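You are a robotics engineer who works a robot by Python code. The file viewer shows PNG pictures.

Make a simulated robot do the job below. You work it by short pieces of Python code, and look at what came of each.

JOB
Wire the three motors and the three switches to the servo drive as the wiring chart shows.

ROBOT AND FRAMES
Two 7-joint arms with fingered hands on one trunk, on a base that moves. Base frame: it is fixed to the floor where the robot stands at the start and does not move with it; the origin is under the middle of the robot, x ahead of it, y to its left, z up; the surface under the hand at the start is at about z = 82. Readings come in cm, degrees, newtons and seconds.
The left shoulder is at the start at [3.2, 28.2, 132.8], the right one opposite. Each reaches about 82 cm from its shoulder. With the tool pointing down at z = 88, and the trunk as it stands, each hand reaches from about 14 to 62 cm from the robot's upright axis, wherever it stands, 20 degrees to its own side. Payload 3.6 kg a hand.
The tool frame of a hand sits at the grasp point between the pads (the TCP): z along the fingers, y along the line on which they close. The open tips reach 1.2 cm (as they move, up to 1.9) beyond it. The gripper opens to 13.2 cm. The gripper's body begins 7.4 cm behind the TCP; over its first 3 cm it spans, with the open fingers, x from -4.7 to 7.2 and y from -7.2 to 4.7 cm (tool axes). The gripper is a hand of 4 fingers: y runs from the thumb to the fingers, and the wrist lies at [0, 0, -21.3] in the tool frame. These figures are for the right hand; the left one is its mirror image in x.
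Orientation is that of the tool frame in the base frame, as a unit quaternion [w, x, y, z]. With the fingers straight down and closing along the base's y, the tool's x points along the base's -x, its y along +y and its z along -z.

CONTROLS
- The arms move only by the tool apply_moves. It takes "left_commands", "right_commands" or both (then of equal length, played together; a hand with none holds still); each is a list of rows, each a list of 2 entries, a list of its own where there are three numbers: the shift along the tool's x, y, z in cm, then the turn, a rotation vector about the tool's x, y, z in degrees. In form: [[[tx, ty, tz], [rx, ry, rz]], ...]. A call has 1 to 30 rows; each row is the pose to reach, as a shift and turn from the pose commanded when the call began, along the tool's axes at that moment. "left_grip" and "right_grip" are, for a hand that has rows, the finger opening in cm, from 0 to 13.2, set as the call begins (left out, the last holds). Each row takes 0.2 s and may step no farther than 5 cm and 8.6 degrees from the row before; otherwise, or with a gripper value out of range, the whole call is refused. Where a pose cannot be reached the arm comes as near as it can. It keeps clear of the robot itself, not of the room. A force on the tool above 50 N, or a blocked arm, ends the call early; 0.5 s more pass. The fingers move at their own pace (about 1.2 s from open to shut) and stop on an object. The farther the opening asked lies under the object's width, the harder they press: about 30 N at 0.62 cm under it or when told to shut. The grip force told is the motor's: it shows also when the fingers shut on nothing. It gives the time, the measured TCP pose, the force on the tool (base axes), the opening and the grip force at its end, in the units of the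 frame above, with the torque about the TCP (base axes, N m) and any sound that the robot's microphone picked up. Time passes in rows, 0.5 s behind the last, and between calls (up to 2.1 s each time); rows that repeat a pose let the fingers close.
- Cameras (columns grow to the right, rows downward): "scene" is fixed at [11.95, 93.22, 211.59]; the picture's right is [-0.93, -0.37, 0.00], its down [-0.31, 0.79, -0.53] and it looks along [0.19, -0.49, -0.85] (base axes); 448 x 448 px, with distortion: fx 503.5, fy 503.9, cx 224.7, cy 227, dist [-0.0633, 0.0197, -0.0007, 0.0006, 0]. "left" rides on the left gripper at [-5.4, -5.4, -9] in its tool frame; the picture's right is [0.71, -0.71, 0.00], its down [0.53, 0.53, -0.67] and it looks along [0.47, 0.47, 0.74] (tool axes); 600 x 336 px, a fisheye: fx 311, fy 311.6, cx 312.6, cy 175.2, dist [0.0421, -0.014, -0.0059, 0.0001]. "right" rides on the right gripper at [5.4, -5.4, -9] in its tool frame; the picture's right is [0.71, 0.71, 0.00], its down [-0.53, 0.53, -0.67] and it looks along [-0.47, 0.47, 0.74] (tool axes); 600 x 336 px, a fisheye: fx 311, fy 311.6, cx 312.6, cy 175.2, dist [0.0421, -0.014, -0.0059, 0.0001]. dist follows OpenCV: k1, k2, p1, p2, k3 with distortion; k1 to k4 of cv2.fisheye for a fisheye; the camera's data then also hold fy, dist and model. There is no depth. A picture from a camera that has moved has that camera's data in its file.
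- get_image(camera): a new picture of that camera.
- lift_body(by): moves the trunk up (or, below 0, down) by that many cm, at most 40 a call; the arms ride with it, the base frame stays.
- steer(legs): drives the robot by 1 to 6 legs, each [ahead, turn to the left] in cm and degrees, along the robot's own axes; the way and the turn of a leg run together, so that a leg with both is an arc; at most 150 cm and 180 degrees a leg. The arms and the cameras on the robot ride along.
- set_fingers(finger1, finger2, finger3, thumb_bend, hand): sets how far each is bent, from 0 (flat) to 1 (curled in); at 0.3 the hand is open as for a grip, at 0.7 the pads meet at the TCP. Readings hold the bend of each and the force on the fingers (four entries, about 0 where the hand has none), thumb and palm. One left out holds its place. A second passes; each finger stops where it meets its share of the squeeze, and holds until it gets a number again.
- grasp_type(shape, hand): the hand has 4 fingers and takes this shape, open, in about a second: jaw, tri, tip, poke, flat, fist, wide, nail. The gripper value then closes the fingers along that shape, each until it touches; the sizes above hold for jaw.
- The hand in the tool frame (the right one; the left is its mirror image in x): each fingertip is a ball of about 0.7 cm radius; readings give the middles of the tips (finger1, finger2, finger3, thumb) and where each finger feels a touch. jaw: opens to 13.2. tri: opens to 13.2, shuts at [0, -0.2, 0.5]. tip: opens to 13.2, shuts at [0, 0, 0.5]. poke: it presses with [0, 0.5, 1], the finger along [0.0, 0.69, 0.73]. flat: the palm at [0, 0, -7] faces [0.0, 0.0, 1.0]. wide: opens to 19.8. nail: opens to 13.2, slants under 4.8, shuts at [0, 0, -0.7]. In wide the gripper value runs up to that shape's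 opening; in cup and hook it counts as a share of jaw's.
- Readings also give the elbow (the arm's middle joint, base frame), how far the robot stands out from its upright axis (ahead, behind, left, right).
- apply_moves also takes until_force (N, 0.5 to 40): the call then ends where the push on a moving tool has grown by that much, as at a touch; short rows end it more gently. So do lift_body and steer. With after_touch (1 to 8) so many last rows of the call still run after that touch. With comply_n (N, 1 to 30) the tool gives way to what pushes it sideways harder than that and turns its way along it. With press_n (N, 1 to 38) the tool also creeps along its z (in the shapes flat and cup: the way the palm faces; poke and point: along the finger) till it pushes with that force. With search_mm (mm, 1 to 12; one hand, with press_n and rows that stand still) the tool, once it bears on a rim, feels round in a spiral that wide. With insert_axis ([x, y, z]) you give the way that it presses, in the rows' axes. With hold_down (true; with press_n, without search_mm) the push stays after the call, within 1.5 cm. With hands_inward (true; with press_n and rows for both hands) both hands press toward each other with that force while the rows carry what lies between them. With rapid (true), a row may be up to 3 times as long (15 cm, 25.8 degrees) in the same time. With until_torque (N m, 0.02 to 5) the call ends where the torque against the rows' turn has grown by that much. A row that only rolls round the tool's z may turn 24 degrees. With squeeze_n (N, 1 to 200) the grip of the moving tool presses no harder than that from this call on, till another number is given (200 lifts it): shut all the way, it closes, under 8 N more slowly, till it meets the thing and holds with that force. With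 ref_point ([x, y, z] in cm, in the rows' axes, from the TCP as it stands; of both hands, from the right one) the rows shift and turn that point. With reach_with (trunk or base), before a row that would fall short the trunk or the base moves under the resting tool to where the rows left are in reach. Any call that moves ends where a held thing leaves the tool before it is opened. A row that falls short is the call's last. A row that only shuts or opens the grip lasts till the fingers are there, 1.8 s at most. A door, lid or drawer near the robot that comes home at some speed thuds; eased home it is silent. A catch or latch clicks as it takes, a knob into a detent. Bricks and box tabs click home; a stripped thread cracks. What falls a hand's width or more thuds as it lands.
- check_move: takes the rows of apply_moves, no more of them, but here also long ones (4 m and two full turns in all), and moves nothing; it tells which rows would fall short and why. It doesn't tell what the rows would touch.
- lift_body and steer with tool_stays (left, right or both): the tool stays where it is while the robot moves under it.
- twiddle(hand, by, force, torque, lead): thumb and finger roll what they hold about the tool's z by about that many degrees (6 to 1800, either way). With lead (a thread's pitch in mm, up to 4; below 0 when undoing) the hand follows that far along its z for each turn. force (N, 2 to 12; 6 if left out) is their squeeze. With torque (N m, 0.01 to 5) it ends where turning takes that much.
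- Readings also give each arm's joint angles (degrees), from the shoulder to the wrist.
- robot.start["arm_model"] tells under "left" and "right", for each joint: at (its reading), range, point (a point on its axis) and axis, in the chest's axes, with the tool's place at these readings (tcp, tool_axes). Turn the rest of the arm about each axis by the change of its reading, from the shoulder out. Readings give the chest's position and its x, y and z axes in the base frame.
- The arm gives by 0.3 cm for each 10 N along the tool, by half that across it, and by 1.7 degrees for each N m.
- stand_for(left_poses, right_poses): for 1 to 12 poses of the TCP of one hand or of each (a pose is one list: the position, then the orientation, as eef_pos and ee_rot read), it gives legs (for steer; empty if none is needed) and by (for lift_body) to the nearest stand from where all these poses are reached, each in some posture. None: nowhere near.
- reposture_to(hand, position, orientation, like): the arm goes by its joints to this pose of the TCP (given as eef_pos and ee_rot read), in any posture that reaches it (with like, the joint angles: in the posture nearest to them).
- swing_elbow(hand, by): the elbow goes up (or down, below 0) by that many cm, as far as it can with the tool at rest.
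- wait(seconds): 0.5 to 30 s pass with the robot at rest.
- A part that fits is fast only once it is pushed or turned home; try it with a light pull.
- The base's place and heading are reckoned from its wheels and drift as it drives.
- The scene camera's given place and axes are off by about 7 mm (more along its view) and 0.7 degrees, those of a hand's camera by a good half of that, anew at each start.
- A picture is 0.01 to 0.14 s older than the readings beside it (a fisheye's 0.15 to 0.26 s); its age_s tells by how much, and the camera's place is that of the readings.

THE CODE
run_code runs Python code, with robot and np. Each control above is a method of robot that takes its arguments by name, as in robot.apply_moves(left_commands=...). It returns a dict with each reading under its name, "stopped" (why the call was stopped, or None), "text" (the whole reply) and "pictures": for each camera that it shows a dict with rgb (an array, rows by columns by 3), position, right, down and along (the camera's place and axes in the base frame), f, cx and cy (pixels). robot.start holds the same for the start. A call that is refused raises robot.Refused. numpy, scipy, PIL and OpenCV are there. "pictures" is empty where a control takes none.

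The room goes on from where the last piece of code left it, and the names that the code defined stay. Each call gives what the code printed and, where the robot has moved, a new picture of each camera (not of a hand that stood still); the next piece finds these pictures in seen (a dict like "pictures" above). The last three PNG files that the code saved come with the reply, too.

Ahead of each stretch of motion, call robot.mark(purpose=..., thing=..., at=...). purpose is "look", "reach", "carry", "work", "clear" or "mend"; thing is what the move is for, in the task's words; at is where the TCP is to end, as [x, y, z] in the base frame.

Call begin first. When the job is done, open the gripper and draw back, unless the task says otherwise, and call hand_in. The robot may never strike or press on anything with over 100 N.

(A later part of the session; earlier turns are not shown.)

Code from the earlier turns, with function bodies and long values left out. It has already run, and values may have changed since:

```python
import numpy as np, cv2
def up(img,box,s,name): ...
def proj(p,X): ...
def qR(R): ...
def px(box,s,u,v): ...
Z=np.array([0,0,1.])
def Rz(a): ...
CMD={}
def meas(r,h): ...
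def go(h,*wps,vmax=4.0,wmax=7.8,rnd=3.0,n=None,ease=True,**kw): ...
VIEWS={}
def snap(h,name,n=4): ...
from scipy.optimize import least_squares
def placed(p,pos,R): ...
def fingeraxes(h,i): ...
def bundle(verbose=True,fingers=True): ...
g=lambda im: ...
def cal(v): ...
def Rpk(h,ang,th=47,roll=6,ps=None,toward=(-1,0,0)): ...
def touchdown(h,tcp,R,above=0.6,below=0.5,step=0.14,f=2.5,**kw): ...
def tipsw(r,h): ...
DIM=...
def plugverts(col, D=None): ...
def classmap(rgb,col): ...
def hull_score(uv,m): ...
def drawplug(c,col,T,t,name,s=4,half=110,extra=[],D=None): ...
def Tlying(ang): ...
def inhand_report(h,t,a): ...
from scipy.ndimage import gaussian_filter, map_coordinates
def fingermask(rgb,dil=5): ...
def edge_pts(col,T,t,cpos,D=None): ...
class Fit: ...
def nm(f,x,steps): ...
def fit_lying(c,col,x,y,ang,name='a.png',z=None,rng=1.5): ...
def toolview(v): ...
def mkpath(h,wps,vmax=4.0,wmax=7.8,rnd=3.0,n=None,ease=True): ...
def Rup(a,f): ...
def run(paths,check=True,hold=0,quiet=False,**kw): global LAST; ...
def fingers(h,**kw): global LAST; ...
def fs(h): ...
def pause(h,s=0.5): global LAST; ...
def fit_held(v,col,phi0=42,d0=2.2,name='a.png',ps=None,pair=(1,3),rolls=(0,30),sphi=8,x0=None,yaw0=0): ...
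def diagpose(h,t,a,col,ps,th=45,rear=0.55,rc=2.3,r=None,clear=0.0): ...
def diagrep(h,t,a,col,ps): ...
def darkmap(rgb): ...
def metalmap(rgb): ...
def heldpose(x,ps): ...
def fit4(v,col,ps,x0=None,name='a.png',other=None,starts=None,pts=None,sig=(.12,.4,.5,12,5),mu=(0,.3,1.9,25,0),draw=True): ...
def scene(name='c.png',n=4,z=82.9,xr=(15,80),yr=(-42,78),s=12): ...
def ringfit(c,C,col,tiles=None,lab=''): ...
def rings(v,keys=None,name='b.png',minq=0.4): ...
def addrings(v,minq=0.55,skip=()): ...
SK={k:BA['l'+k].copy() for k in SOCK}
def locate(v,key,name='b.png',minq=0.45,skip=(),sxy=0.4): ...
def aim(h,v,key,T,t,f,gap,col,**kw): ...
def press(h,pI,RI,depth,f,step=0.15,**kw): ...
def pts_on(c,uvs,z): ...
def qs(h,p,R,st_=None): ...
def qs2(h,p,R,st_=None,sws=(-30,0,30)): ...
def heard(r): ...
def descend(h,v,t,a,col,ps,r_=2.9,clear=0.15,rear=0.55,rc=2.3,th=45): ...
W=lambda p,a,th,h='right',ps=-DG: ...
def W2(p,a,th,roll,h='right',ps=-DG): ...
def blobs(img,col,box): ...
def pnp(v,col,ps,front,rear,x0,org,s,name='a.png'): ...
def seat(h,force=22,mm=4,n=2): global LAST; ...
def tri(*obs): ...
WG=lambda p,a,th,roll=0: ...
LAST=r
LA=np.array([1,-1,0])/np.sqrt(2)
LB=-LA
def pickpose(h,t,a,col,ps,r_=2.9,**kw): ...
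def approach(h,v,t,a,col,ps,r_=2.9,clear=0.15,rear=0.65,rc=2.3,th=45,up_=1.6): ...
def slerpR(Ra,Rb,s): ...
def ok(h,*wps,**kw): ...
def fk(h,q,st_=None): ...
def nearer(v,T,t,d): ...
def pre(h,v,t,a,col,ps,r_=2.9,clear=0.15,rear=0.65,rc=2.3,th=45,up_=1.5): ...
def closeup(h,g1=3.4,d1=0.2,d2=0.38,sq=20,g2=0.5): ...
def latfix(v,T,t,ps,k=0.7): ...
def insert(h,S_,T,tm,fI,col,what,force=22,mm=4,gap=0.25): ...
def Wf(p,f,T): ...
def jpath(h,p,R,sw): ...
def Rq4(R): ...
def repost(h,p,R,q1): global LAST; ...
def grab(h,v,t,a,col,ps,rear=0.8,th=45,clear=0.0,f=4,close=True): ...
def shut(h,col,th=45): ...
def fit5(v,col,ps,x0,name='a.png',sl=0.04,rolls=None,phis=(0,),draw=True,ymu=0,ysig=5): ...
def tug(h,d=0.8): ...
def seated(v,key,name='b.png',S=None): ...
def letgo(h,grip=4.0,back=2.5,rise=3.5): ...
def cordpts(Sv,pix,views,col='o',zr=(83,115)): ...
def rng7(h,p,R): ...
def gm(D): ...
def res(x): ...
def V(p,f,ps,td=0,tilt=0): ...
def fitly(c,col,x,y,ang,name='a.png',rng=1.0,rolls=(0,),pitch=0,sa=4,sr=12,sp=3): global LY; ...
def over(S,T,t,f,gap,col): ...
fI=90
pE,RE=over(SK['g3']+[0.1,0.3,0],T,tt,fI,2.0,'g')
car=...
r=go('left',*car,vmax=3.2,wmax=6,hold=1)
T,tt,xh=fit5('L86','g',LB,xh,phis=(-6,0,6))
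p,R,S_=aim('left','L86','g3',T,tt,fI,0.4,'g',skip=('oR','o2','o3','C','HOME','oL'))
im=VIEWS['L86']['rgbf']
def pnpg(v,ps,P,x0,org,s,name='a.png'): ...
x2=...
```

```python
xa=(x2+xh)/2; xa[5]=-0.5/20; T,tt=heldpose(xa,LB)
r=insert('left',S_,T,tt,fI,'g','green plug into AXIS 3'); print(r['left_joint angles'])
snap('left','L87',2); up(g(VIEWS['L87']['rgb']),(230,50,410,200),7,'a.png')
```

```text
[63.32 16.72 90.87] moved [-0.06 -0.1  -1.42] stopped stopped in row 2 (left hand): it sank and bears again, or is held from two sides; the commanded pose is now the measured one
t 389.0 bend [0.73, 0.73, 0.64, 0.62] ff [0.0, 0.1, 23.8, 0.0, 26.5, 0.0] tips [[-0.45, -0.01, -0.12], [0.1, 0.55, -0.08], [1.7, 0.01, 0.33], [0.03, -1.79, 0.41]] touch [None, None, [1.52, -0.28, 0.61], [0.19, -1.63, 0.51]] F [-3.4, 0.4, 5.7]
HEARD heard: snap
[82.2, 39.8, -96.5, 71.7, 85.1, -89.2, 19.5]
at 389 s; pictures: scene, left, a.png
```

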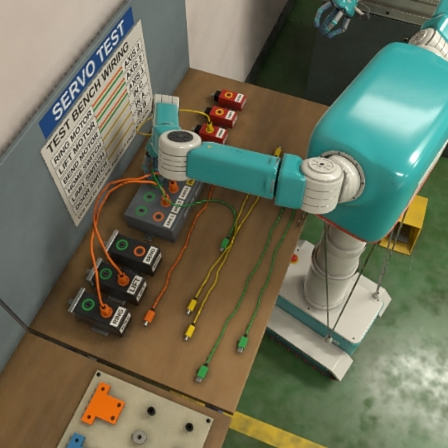

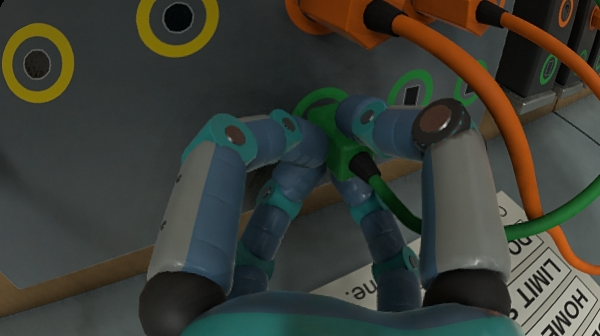

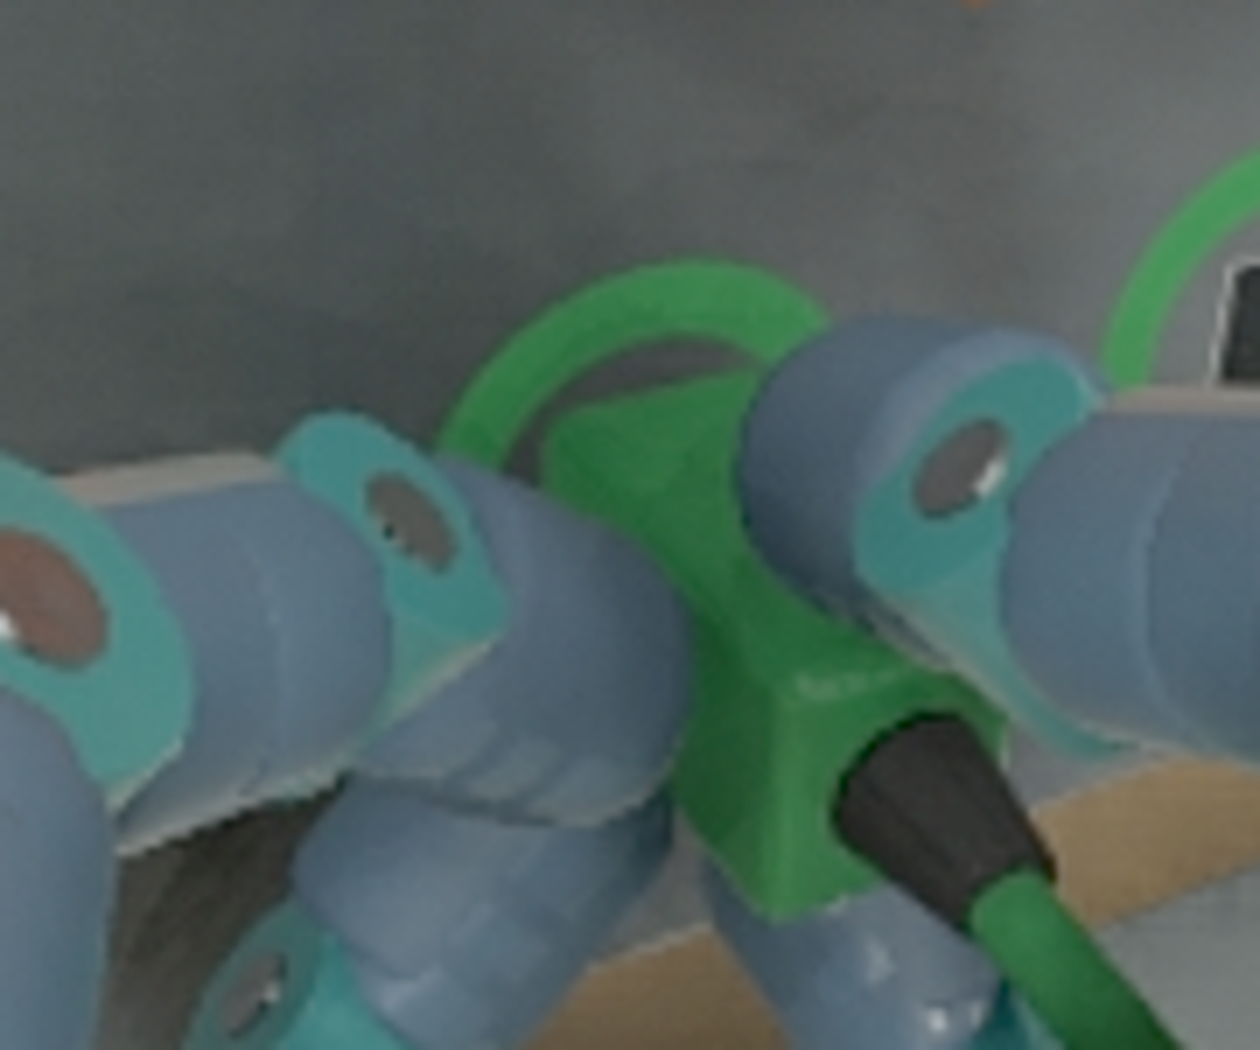

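```python
robot.mark(purpose='clear',thing='green plug in AXIS 3',at=[48,2,103])
w=letgo('left',3.9,back=1.8,rise=3.5); R=CMD['left'][1]
r=go('left',*w,(np.array([61,11,100.]),R),(np.array([48,2,103.]),R),vmax=2.8,rnd=1.2); fs('left'); heard(r)
snap('left','L88',3); c=scene('c.png'); up(g(VIEWS['L88']['rgb']),(0,0,600,336),2,'a.png'); up(g(c['rgb']),(70,140,270,340),6,'b.png')
```

```text
t 391.5 bend [0.59, 0.59, 0.58, 0.58] ff [1.9, 1.6, 0.1, 0.1, 0.0, 0.0] tips [[-2.46, 0.01, 0.51], [-0.05, 2.49, 0.46], [2.54, -0.06, 0.51], [0.02, -2.63, 0.47]] touch [[-2.44, 0.39, 1.18], [-0.4, 2.39, 1.25], None, None] F [0.3, -0.3, 2.4]
left at [ 48.06   1.88 102.84] err [ 0.06 -0.12 -0.16] ang 0.15 F [1.5, -0.2, -0.2] elbow [47.01, 20.74, 129.03] q [98.6, 29.0, -90.2, 91.1, 102.8, -100.8, 49.3]
t 394.5 bend [0.58, 0.58, 0.58, 0.58] ff [0.0, 0.0, 0.1, 0.1, 0.0, 0.0] tips [[-2.77, -0.07, 0.48], [0.01, 2.58, 0.57], [2.54, -0.06, 0.51], [0.02, -2.63, 0.47]] touch None F [1.5, -0.2, -0.2]
at 395 s; pictures: scene, left, c.png, a.png, b.png
```

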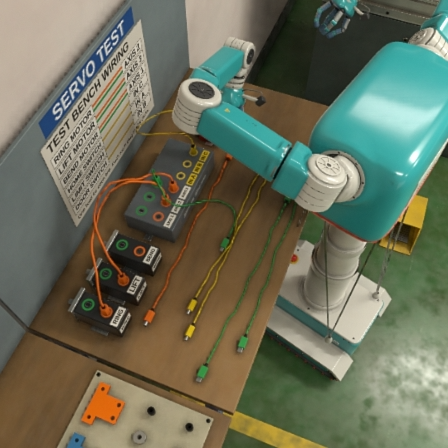

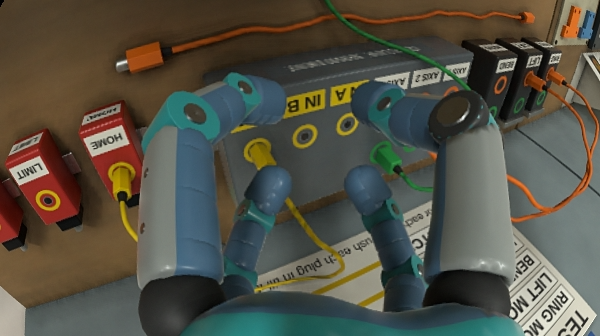

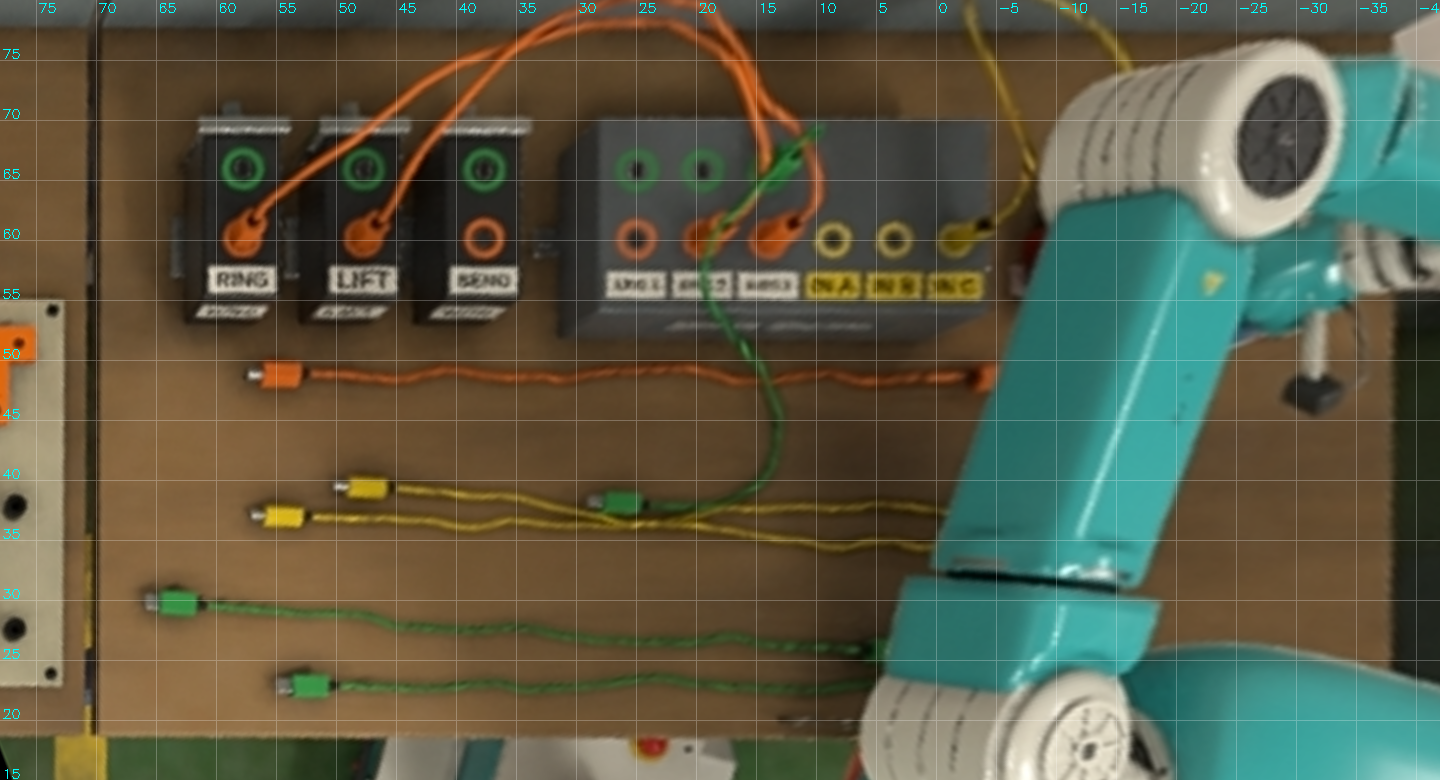

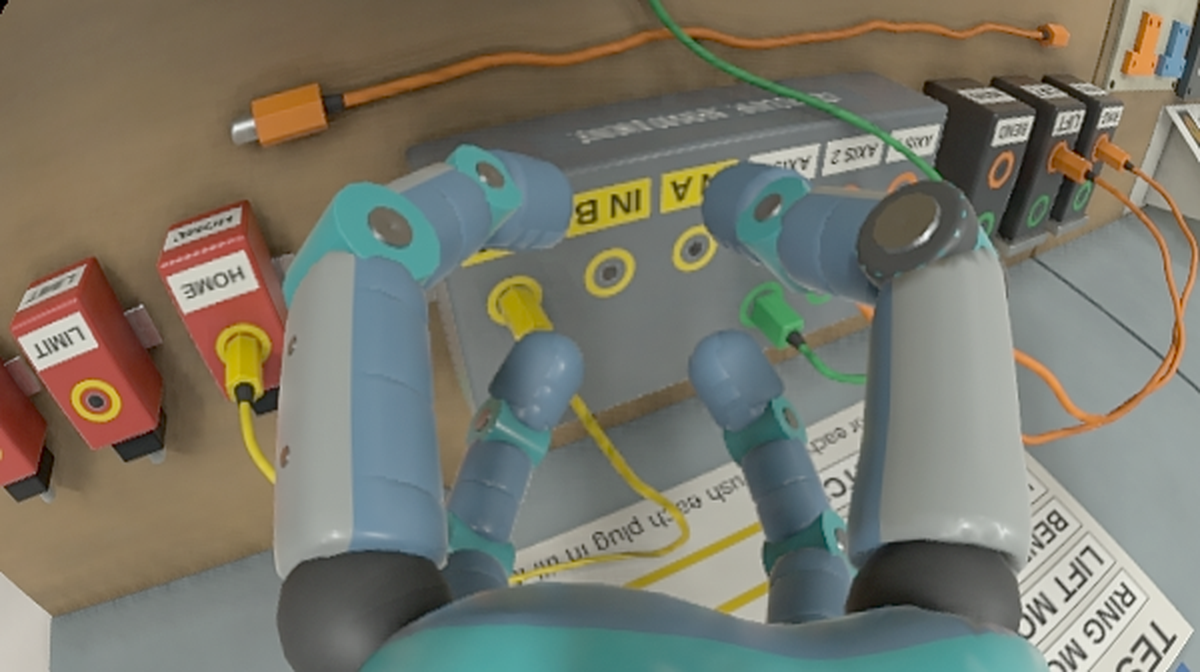

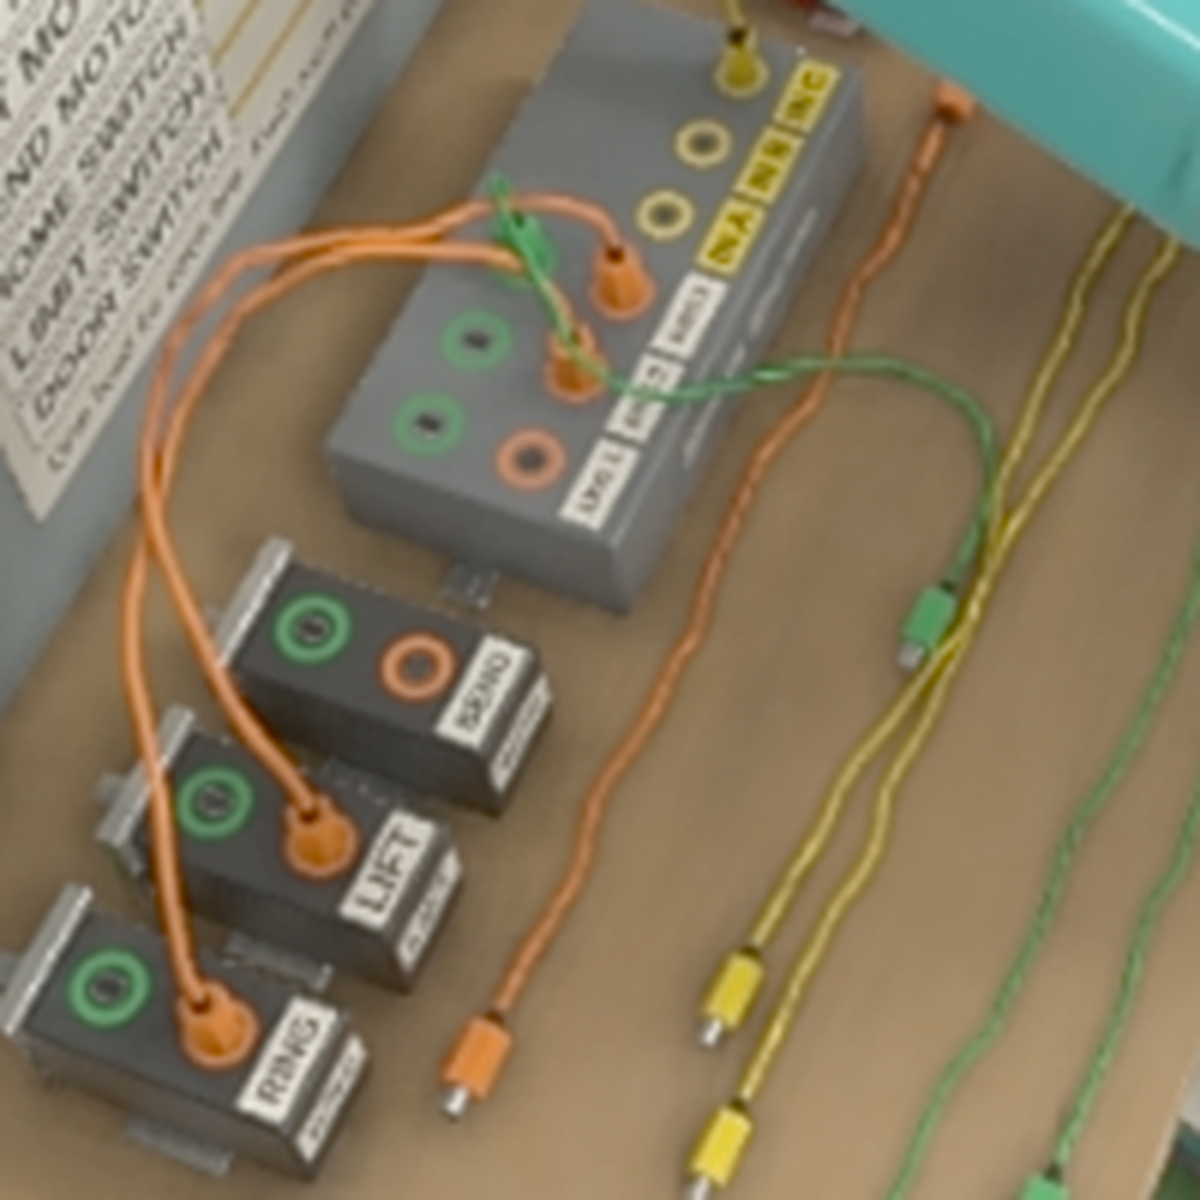

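```python
import inspect
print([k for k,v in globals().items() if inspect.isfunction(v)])
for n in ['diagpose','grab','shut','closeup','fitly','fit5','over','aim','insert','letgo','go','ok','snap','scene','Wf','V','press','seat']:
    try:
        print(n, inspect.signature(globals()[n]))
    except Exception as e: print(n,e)
scene('c.png')
print(CMD)
```

```text
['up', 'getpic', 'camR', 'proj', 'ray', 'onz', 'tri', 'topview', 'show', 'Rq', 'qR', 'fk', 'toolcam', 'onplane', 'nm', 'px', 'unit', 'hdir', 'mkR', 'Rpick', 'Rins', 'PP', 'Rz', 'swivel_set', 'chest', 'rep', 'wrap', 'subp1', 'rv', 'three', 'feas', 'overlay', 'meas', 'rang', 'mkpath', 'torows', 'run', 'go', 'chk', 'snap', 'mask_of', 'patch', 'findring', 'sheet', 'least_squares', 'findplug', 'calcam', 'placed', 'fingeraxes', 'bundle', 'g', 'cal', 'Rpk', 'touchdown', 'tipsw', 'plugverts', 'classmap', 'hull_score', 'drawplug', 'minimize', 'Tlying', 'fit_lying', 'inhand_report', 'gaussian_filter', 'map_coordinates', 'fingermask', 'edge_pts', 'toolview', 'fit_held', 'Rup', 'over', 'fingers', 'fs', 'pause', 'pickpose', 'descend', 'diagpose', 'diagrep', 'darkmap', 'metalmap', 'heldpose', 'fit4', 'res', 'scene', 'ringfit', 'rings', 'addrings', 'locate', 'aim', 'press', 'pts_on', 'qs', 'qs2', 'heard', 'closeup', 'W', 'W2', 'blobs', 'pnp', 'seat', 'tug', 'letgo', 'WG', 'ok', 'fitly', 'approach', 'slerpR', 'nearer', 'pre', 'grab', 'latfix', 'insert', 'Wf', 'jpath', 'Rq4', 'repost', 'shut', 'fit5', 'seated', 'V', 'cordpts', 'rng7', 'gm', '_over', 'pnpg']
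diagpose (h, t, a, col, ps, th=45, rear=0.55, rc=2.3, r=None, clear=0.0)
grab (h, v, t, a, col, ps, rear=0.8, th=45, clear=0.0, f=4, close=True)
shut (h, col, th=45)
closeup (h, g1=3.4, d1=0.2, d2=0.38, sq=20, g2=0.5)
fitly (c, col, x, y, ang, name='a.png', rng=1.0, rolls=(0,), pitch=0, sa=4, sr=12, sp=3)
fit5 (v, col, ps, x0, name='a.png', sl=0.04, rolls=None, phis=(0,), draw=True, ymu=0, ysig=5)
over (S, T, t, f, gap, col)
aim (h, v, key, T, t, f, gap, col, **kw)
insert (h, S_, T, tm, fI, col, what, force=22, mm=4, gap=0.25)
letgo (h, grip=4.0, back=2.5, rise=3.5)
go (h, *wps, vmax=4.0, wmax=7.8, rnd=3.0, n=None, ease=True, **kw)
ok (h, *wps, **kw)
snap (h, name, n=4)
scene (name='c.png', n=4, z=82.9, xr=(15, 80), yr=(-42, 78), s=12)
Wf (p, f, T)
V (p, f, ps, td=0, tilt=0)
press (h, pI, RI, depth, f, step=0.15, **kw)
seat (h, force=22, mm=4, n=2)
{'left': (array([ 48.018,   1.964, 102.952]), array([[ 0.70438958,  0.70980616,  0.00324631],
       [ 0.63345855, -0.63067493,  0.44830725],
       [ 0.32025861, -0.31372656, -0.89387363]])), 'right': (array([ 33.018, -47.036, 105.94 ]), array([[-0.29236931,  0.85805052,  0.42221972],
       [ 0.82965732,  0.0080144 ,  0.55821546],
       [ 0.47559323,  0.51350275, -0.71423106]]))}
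at 395 s; pictures: c.png
```

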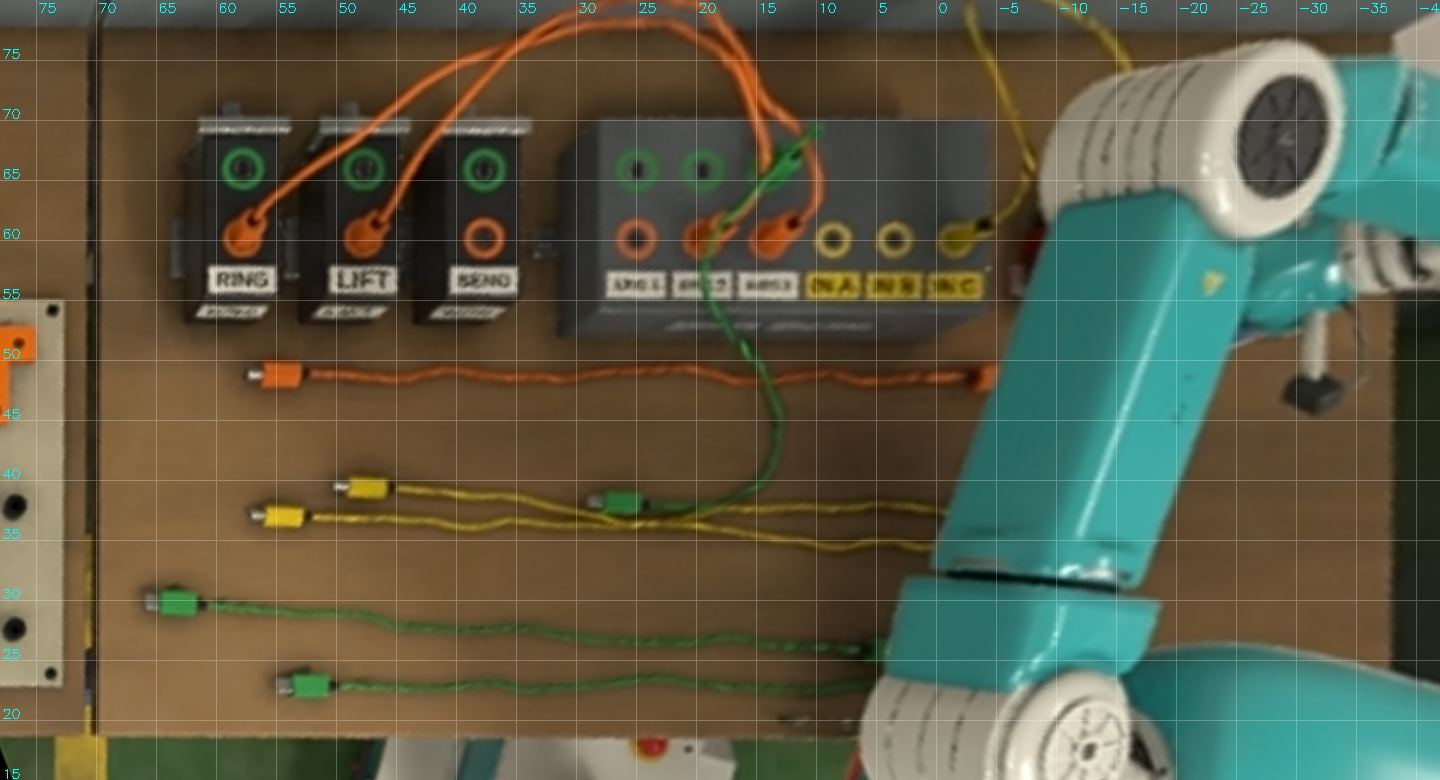

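```python
print(DIM)
h='left'; col='g'; ps=LA
t=np.array([38.1,28.0,82.8]); a=89
tcp,Rd=diagpose(h,t,a,col,ps,r=2.75,clear=0.1,rc=2.1,rear=0.8)
hov=tcp-4.5*Rd[:,2]+[0,0,0.8]
print(tcp,hov,Rd, rng7(h,hov,Rd), rng7(h,tcp,Rd))
mid=(np.array([41,9,98.]),slerpR(CMD[h][1],Rd,0.6))
print(ok(h,mid,(hov,Rd)))
```

```text
{'o': {'L': 2.98, 'R': 1.095, 'pin': 1.2, 'pr': 0.55, 'h': 0.95}, 'y': {'L': 3.0, 'R': 0.85, 'pin': 1.2, 'pr': 0.4, 'h': 0.735}, 'g': {'L': 2.92, 'W': 1.76, 'T': 1.34, 'pin': 1.2, 'pw': 1.15, 'pt': 0.72, 'h': 0.69}}
[38.07268742 26.43526361 84.58855339] [38.01715421 23.25376772 88.57053391] [[ 0.71572529  0.69827288  0.01234071]
 [ 0.48758313 -0.51226456  0.70699909]
 [ 0.5        -0.5        -0.70710678]] d34 sw 10..70 j7 63..69 d35 sw 10..60 j7 65..70
every row is in reach
at 395 s; pictures: scene
```

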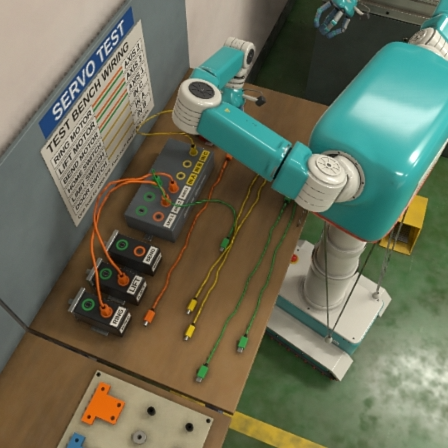

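```python
robot.mark(purpose='reach',thing='free plug of the green lead in AXIS 3',at=tcp.round(1).tolist())
hov=hov+[-0.3,0,0]
r=go(h,mid,(hov,Rd),left_grip=4.1,hold=1,vmax=3.5)
snap(h,'L89'); t,a=fitly(cal('L89'),col,38.1,26.4,88,'a.png',rolls=(0,),pitch=0)
print(t,a)
```

```text
left at [37.77 23.33 88.41] err [ 0.05  0.08 -0.16] ang 0.38 F [0.2, -0.3, 1.3] elbow [48.39, 28.81, 121.08] q [82.9, 39.1, -113.9, 122.8, 85.5, -94.8, 71.4]
plug centre [38.19 26.45] z 82.79 ang 84.9 roll 5 pitch -0 score 206
[38.32369462 27.90688031 82.79034652] 84.85978707739275
at 397 s; pictures: scene, left, a.png
```

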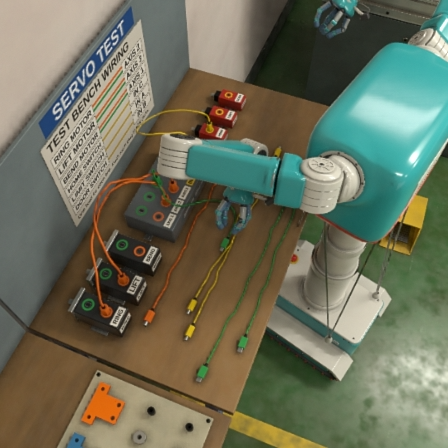

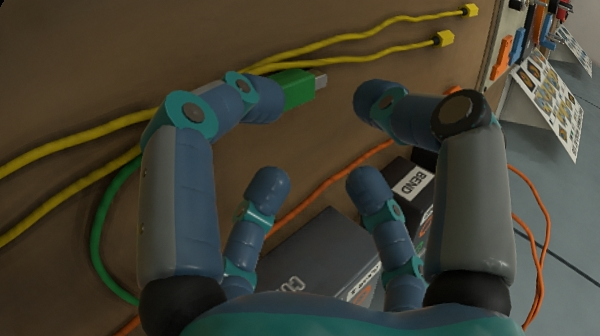

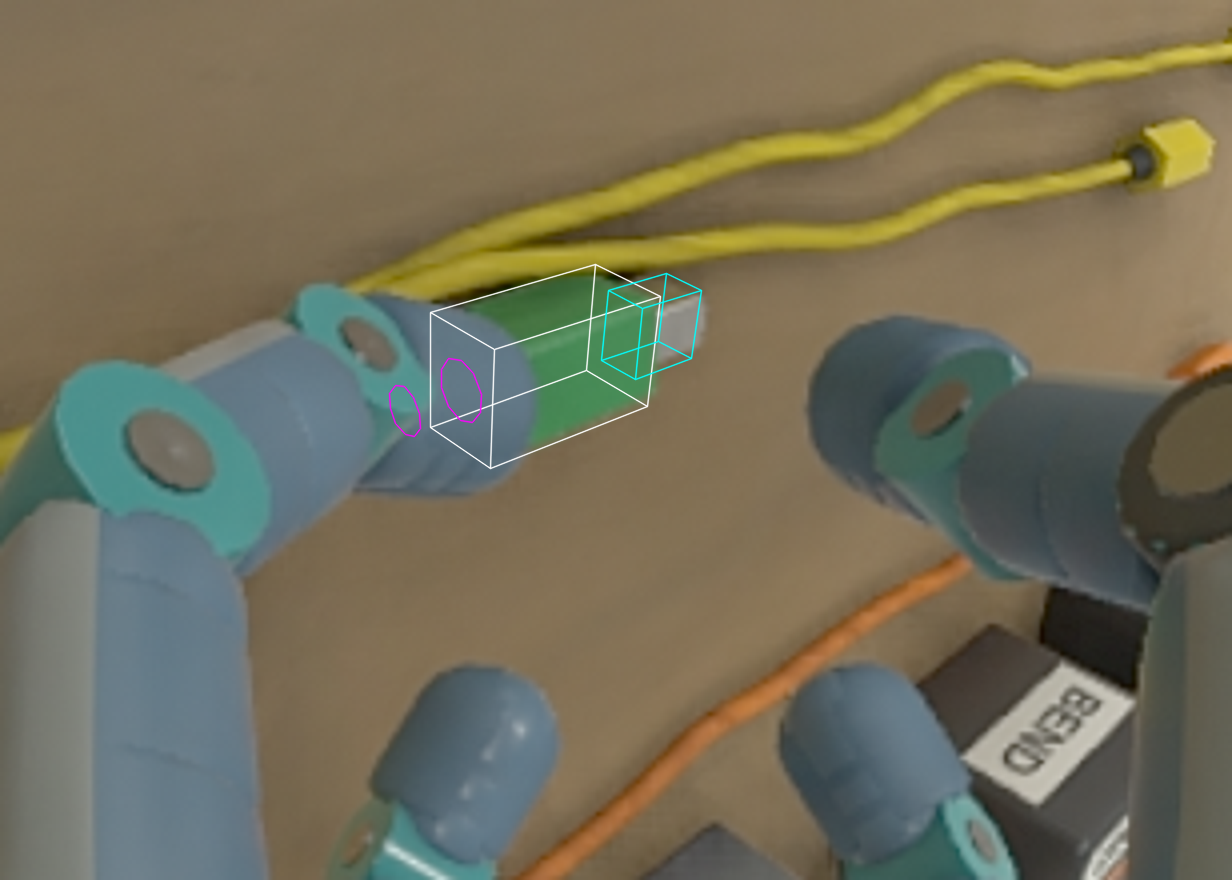

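```python
from PIL import Image, ImageDraw
def handtop(v,z,xr,yr,s=50,name='b.png'):
    c=cal(v); xs=np.arange(xr[1],xr[0],-1/s); ys=np.arange(yr[1],yr[0],-1/s)
    Yg,Xg=np.meshgrid(ys,xs); P=np.stack([Xg.ravel(),Yg.ravel(),np.full(Xg.size,z)],1); u=proj(c,P)
    im=np.stack([map_coordinates(c['rgb'][...,k].astype(float),[u[:,1],u[:,0]],order=1) for k in range(3)],1).reshape(len(xs),len(ys),3)
    I=Image.fromarray(np.clip(im,0,255).astype(np.uint8)); d=ImageDraw.Draw(I); stp=1 if s>=30 else 5
    for x in range(int(np.ceil(xr[0]/stp))*stp,int(xr[1])+1,stp): r_=(xr[1]-x)*s; d.line([(0,r_),(I.width,r_)],fill=(150,150,150)); d.text((2,r_),str(x),fill=(0,255,255))
    for y in range(int(np.ceil(yr[0]/stp))*stp,int(yr[1])+1,stp): c_=(yr[1]-y)*s; d.line([(c_,0),(c_,I.height)],fill=(150,150,150)); d.text((c_+2,2),str(y),fill=(0,255,255))
    I.save(name)
handtop('L89',82.3,(32,44),(12,36))
print(tipsw(LAST,h))
```

```text
[[35.73527788 22.34983737 86.73447408]
 [39.63061659 22.26716788 86.73590509]
 [39.74519481 25.07352647 89.37691309]
 [35.87766468 25.13557407 89.35544663]]
at 397 s; pictures: b.png
```

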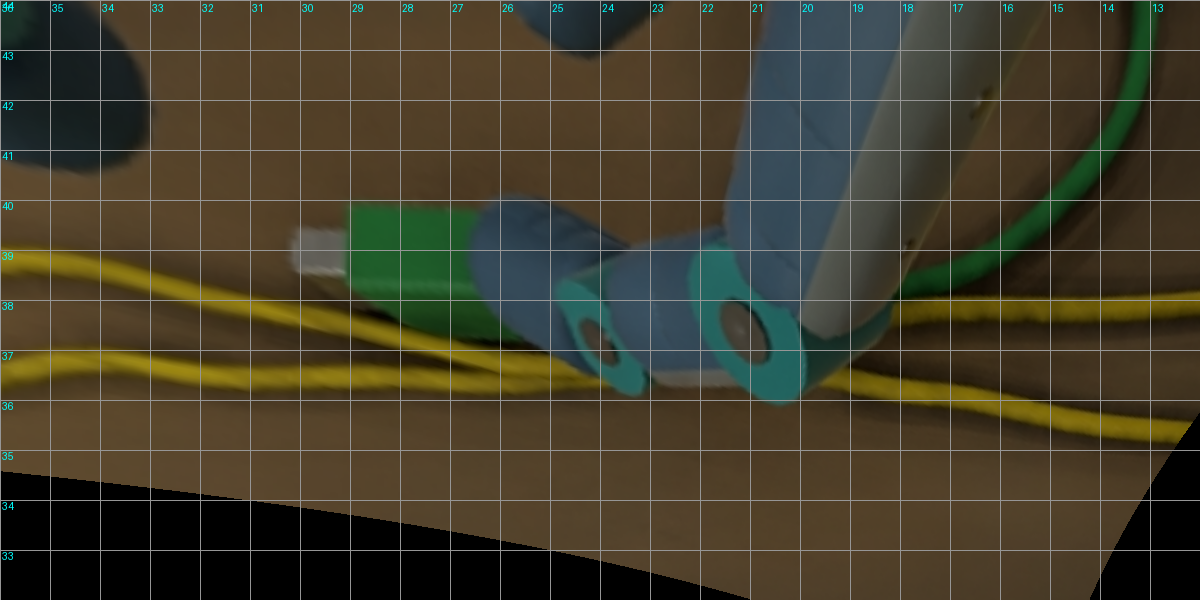

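```python
off=CMD[h][0]-VIEWS['L89']['pose'][0]; off[2]=0
tA,RA=diagpose(h,t+off,86.5,col,ps,r=2.75,clear=0.85,rc=2.1,rear=0.8)
print(tA)
robot.mark(purpose='reach',thing='free plug of the green lead in AXIS 3',at=(tA+[1.8,0,-0.75]).round(1).tolist())
r=go(h,(tA+[0,-0.5,1.3],RA),(tA,RA),vmax=1.6,wmax=4,rnd=0.5,quiet=True); print(tipsw(r,h).round(2))
r=go(h,(tA+[2.2,-0.1,-0.05],RA),vmax=0.8,quiet=True); print(tipsw(r,h).round(2)); fs(h)
snap(h,'L90'); t,a=fitly(cal('L90'),col,40.0,26.4,86,'a.png',rolls=(0,),pitch=0,sa=8); diagrep(h,t,a,col,ps)
handtop('L90',82.3,(32,44),(12,36))
```

```text
[38.19116314 26.29146197 85.33855339]
[[36.13 25.41 83.66]
 [40.02 25.15 83.68]
 [40.25 27.94 86.33]
 [36.39 28.17 86.3 ]]
[[38.51 25.36 83.61]
 [42.37 25.15 83.64]
 [42.61 27.94 86.3 ]
 [38.75 28.17 86.27]]
t 399.7 bend [0.57, 0.58, 0.58, 0.58] ff [0.2, 0.1, 0.1, 0.0, 0.0, 0.0] tips [[-2.79, -0.01, 0.47], [-0.01, 2.68, 0.46], [2.75, -0.01, 0.56], [-0.01, -2.72, 0.58]] touch None F [0.3, 0.3, 0.1]
plug centre [40.56 26.43] z 82.77 ang 76.0 roll 2 pitch 0 score 292
rear tips from rear end 0.68, plug left of middle by 0.04, heading off -10.5
at 400 s; pictures: scene, left, a.png, b.png
```

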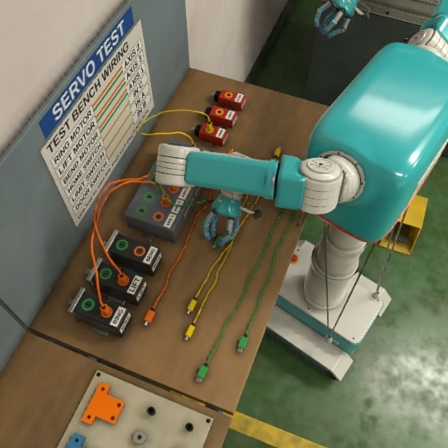

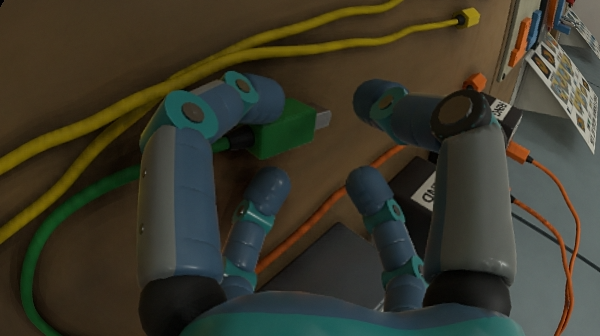

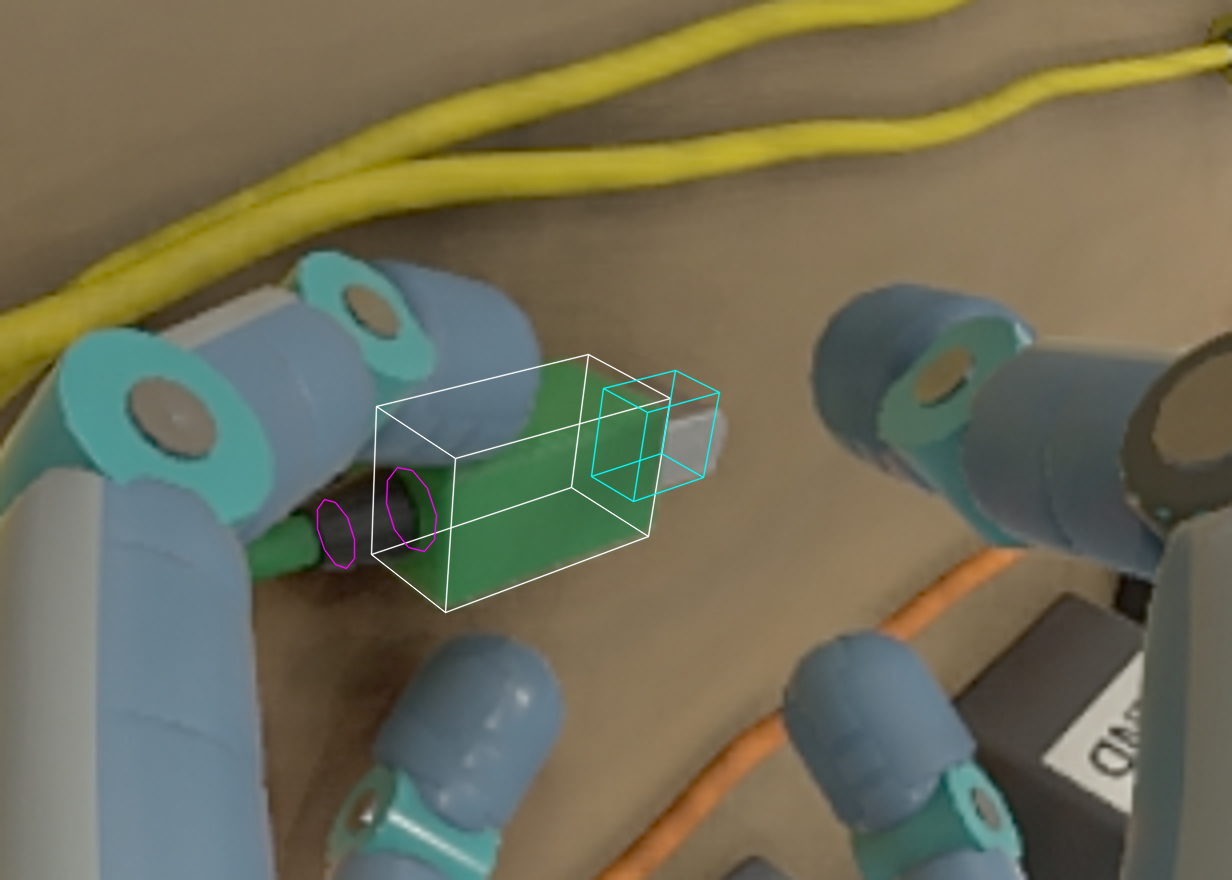

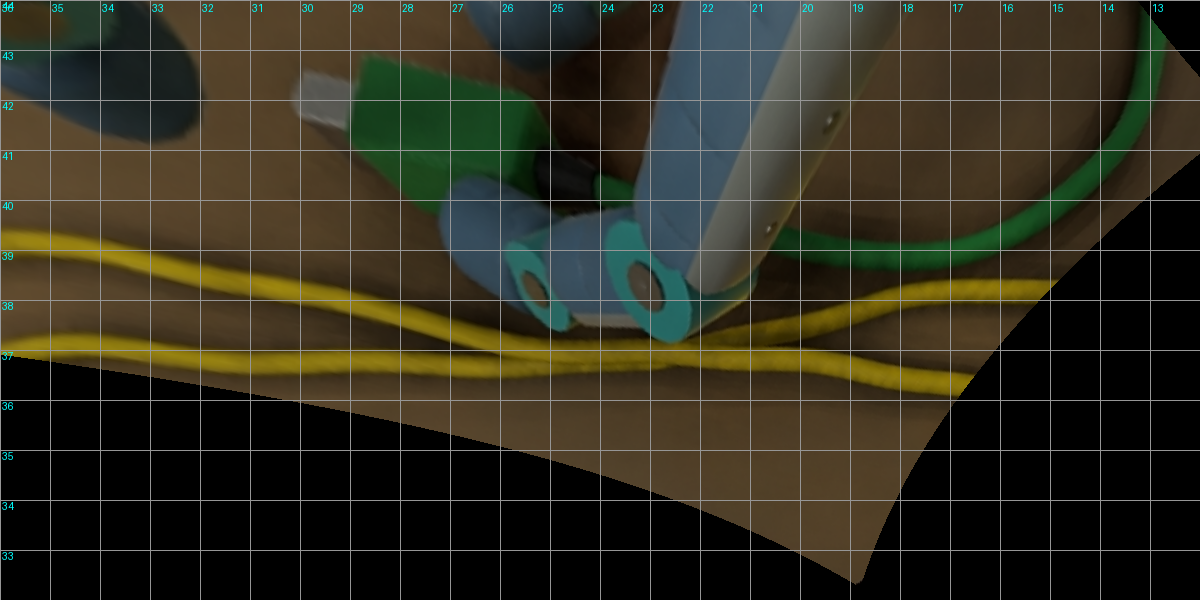

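```python
grab(h,'L90',t,a+1,col,ps,close=False,rear=0.8,clear=0.05)
t2,a2=fitly(cal('L90d'),col,40.5,26.4,a,'a.png',rolls=(0,),pitch=0,sa=8); diagrep(h,t2,a2,col,ps)
```

```text
rear tips from rear end 0.66, plug left of middle by -0.19, heading off -0.2
tips z [83.11 83.13 85.77 85.72] F [-0.1, -1.7, 2.4] ff [0.1, 0.1, 0.0, 0.0, 0.0, 0.1] None
plug centre [40.4  26.61] z 82.78 ang 78.0 roll 1 pitch 1 score 377
rear tips from rear end 0.51, plug left of middle by 0.02, heading off 0.7
at 401 s; pictures: scene, left, a.png
```

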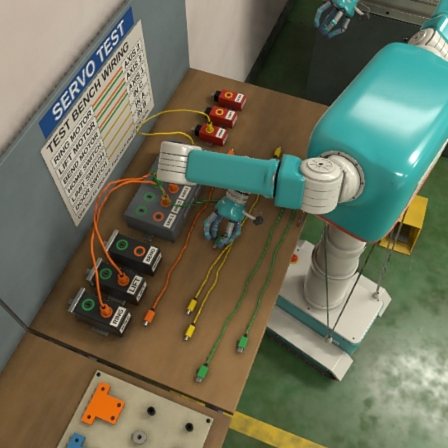

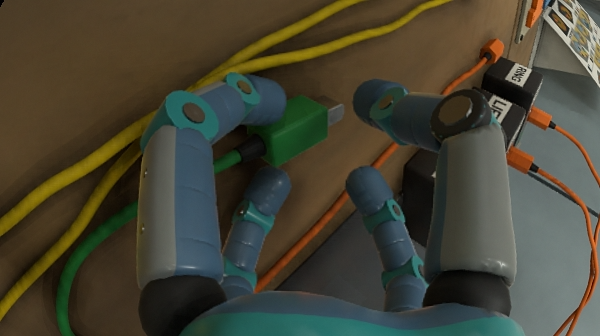

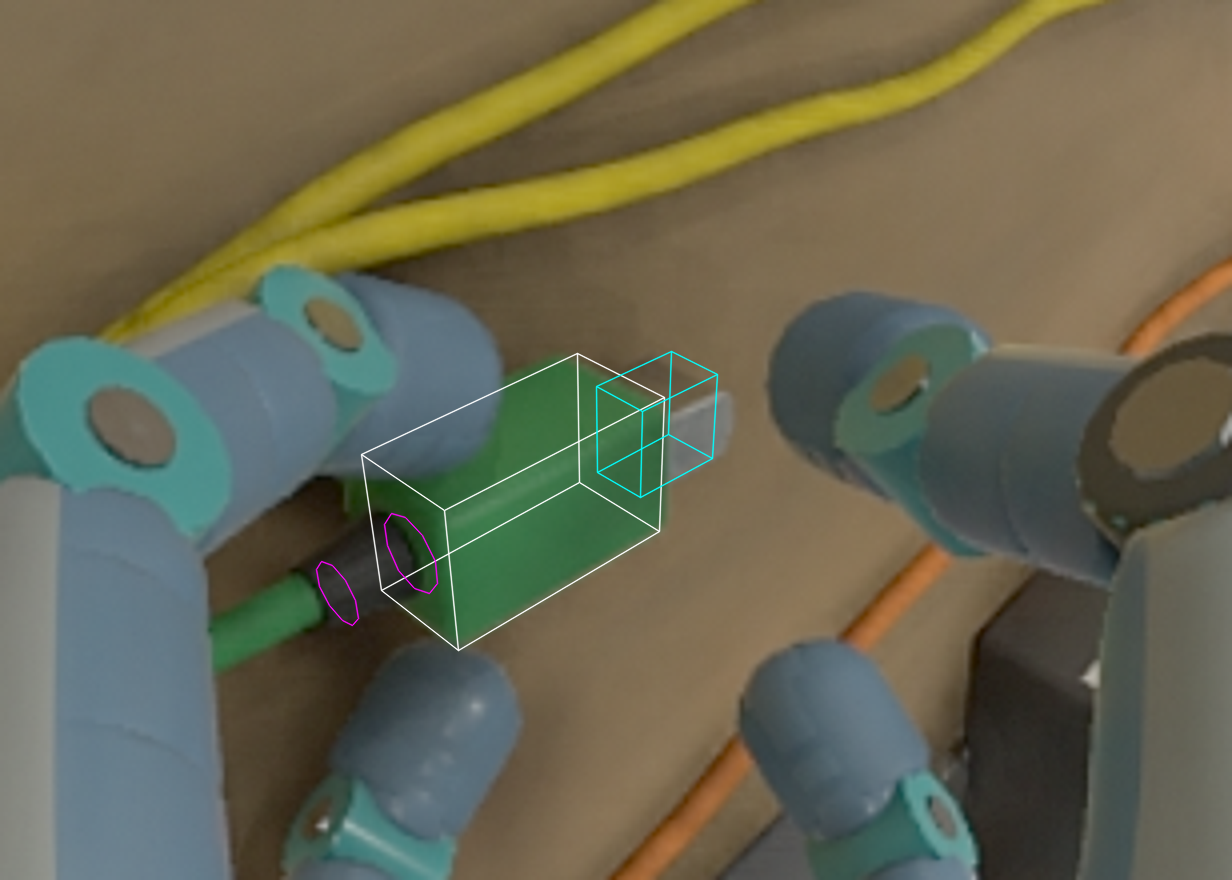

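```python
print(LAST['text']); print(CMD[h][0], meas(LAST,h)[0]); print(diagpose(h,t,a+1,col,ps,r=2.74,clear=0.05,rc=2.1,rear=0.8)[0])
handtop('L90d',82.3,(32,44),(12,36))
```

```text
t: 401.1
left_eef_pos: [40.36, 26.33, 84.79]
left_ee_rot: [-0.333, 0.888, 0.258, 0.184]
left_contact_force: [-0.1, -1.7, 2.4]
left_torque: [-0.1, 0.08, 0.07]
left_width: 4.09
left_finger_force: 0.1
left_shape: jaw
left_bend: [0.58, 0.58, 0.58, 0.58]
left_finger forces: [0.1, 0.1, 0.0, 0.0, 0.0, 0.1]
left_fingertips: [[-2.66, 0.09, 0.43], [-0.01, 2.68, 0.46], [2.75, -0.01, 0.56], [-0.01, -2.72, 0.58]]
left_joint angles: [80.7, 39.2, -121.8, 121.7, 71.3, -91.7, 63.9]
left_elbow: [48.08, 29.86, 119.99]
right_eef_pos: [33.04, -47.01, 105.65]
right_ee_rot: [-0.019, 0.595, 0.71, 0.377]
right_contact_force: [0.4, -0.5, -0.9]
right_torque: [-0.01, -0.04, 0.01]
right_width: 3.64
right_finger_force: 0.2
right_shape: jaw
right_bend: [0.59, 0.59, 0.59, 0.59]
right_finger forces: [0.0, 0.0, 0.0, 0.0, 0.1, 0.0]
right_fingertips: [[2.47, -0.02, 0.52], [0.0, 2.51, 0.54], [-2.51, 0.01, 0.44], [-0.02, -2.46, 0.49]]
right_joint angles: [38.3, 106.6, -53.2, 110.4, 147.3, -49.1, -33.4]
right_elbow: [-3.19, -56.51, 130.52]
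left joints allow a turn about the tool's z of: [240.0, -120.0]
trunk travel left (down, up): [-49.5, 18.1]
robot x, y, heading: [5.52, 1.55, -15.4]
stands out: [43.7, 25.6, 45.9, 65.0]
chest position: [5.9, 1.1, 121.71]
chest axes: [[0.9651, -0.2617, -0.0118], [0.2617, 0.9652, 0.0002], [0.0113, -0.0033, 0.9999]]
[40.43921652 26.25040635 84.53106253] [40.36 26.33 84.79]
[40.55740232 26.31938297 84.53355339]
at 401 s; pictures: b.png
```

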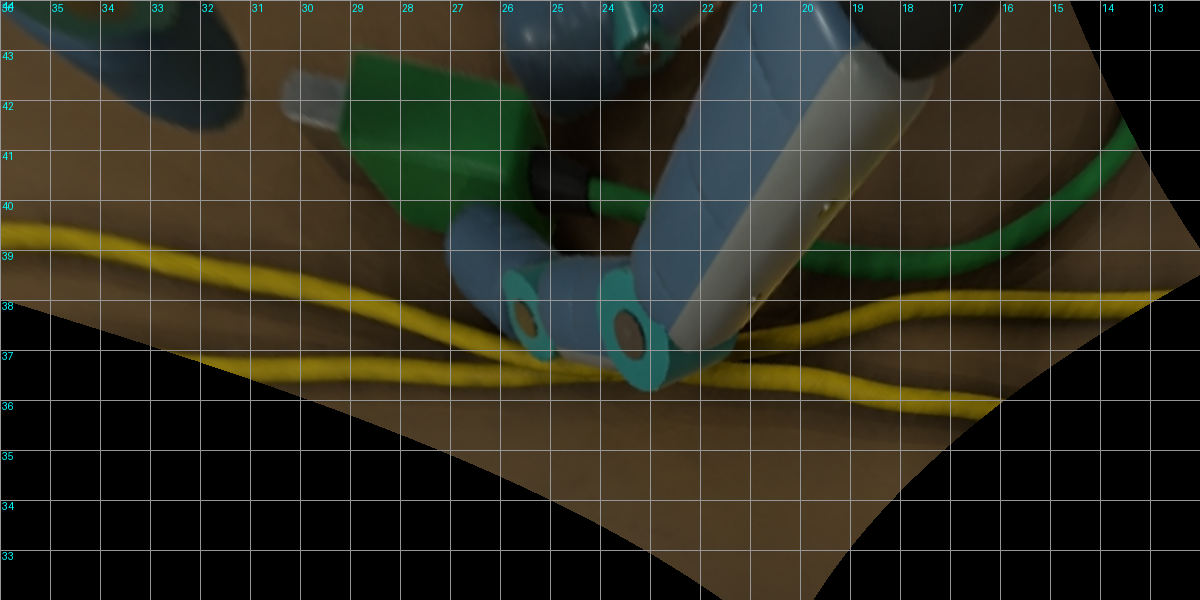

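```python
tq,Rq_=diagpose(h,t2+[0.03,-0.05,0],a2,col,ps,r=2.74,clear=0.05,rc=2.1,rear=0.85,th=49)
r=go(h,(tq,Rq_),vmax=0.4,wmax=2.5,quiet=True); print(tipsw(r,h).round(2),r['left_contact_force'])
r=shut(h,col,th=49); print(tipsw(r,h).round(2))
snap(h,'L91',2)
```

```text
[[38.34 25.7  82.9 ]
 [41.97 24.96 82.91]
 [42.59 27.52 85.73]
 [38.81 28.34 85.7 ]] [-1.7, -2.6, 5.2]
t 402.9 bend [0.65, 0.65, 0.71, 0.63] ff [11.9, 9.4, 3.7, 0.1, 0.1, 0.1] tips [[-1.75, -0.06, 0.29], [-0.09, 1.66, 0.3], [1.01, -0.02, -0.07], [0.1, -1.0, -0.12]] touch [[-1.37, 0.3, 0.46], [-0.32, 1.41, 0.41], [0.63, 0.34, 0.65], None] F [0.4, -0.6, -0.7]
t 404.2 bend [0.63, 0.66, 0.72, 0.66] ff [23.2, 17.2, 15.0, 0.1, 8.8, 0.0] tips [[-1.74, 0.06, 0.52], [0.02, 1.5, 0.45], [0.82, 0.0, -0.04], [-0.02, -0.53, -0.25]] touch [[-1.58, 0.17, 0.59], [-0.36, 1.24, 0.71], [0.54, 0.03, 0.5], [0.04, -0.29, 0.24]] F [0.1, 0.7, 3.6]
[[39.08 26.23 82.98]
 [41.31 25.84 83.2 ]
 [40.97 26.63 84.74]
 [39.96 26.54 84.71]]
at 404 s; pictures: scene, left
```

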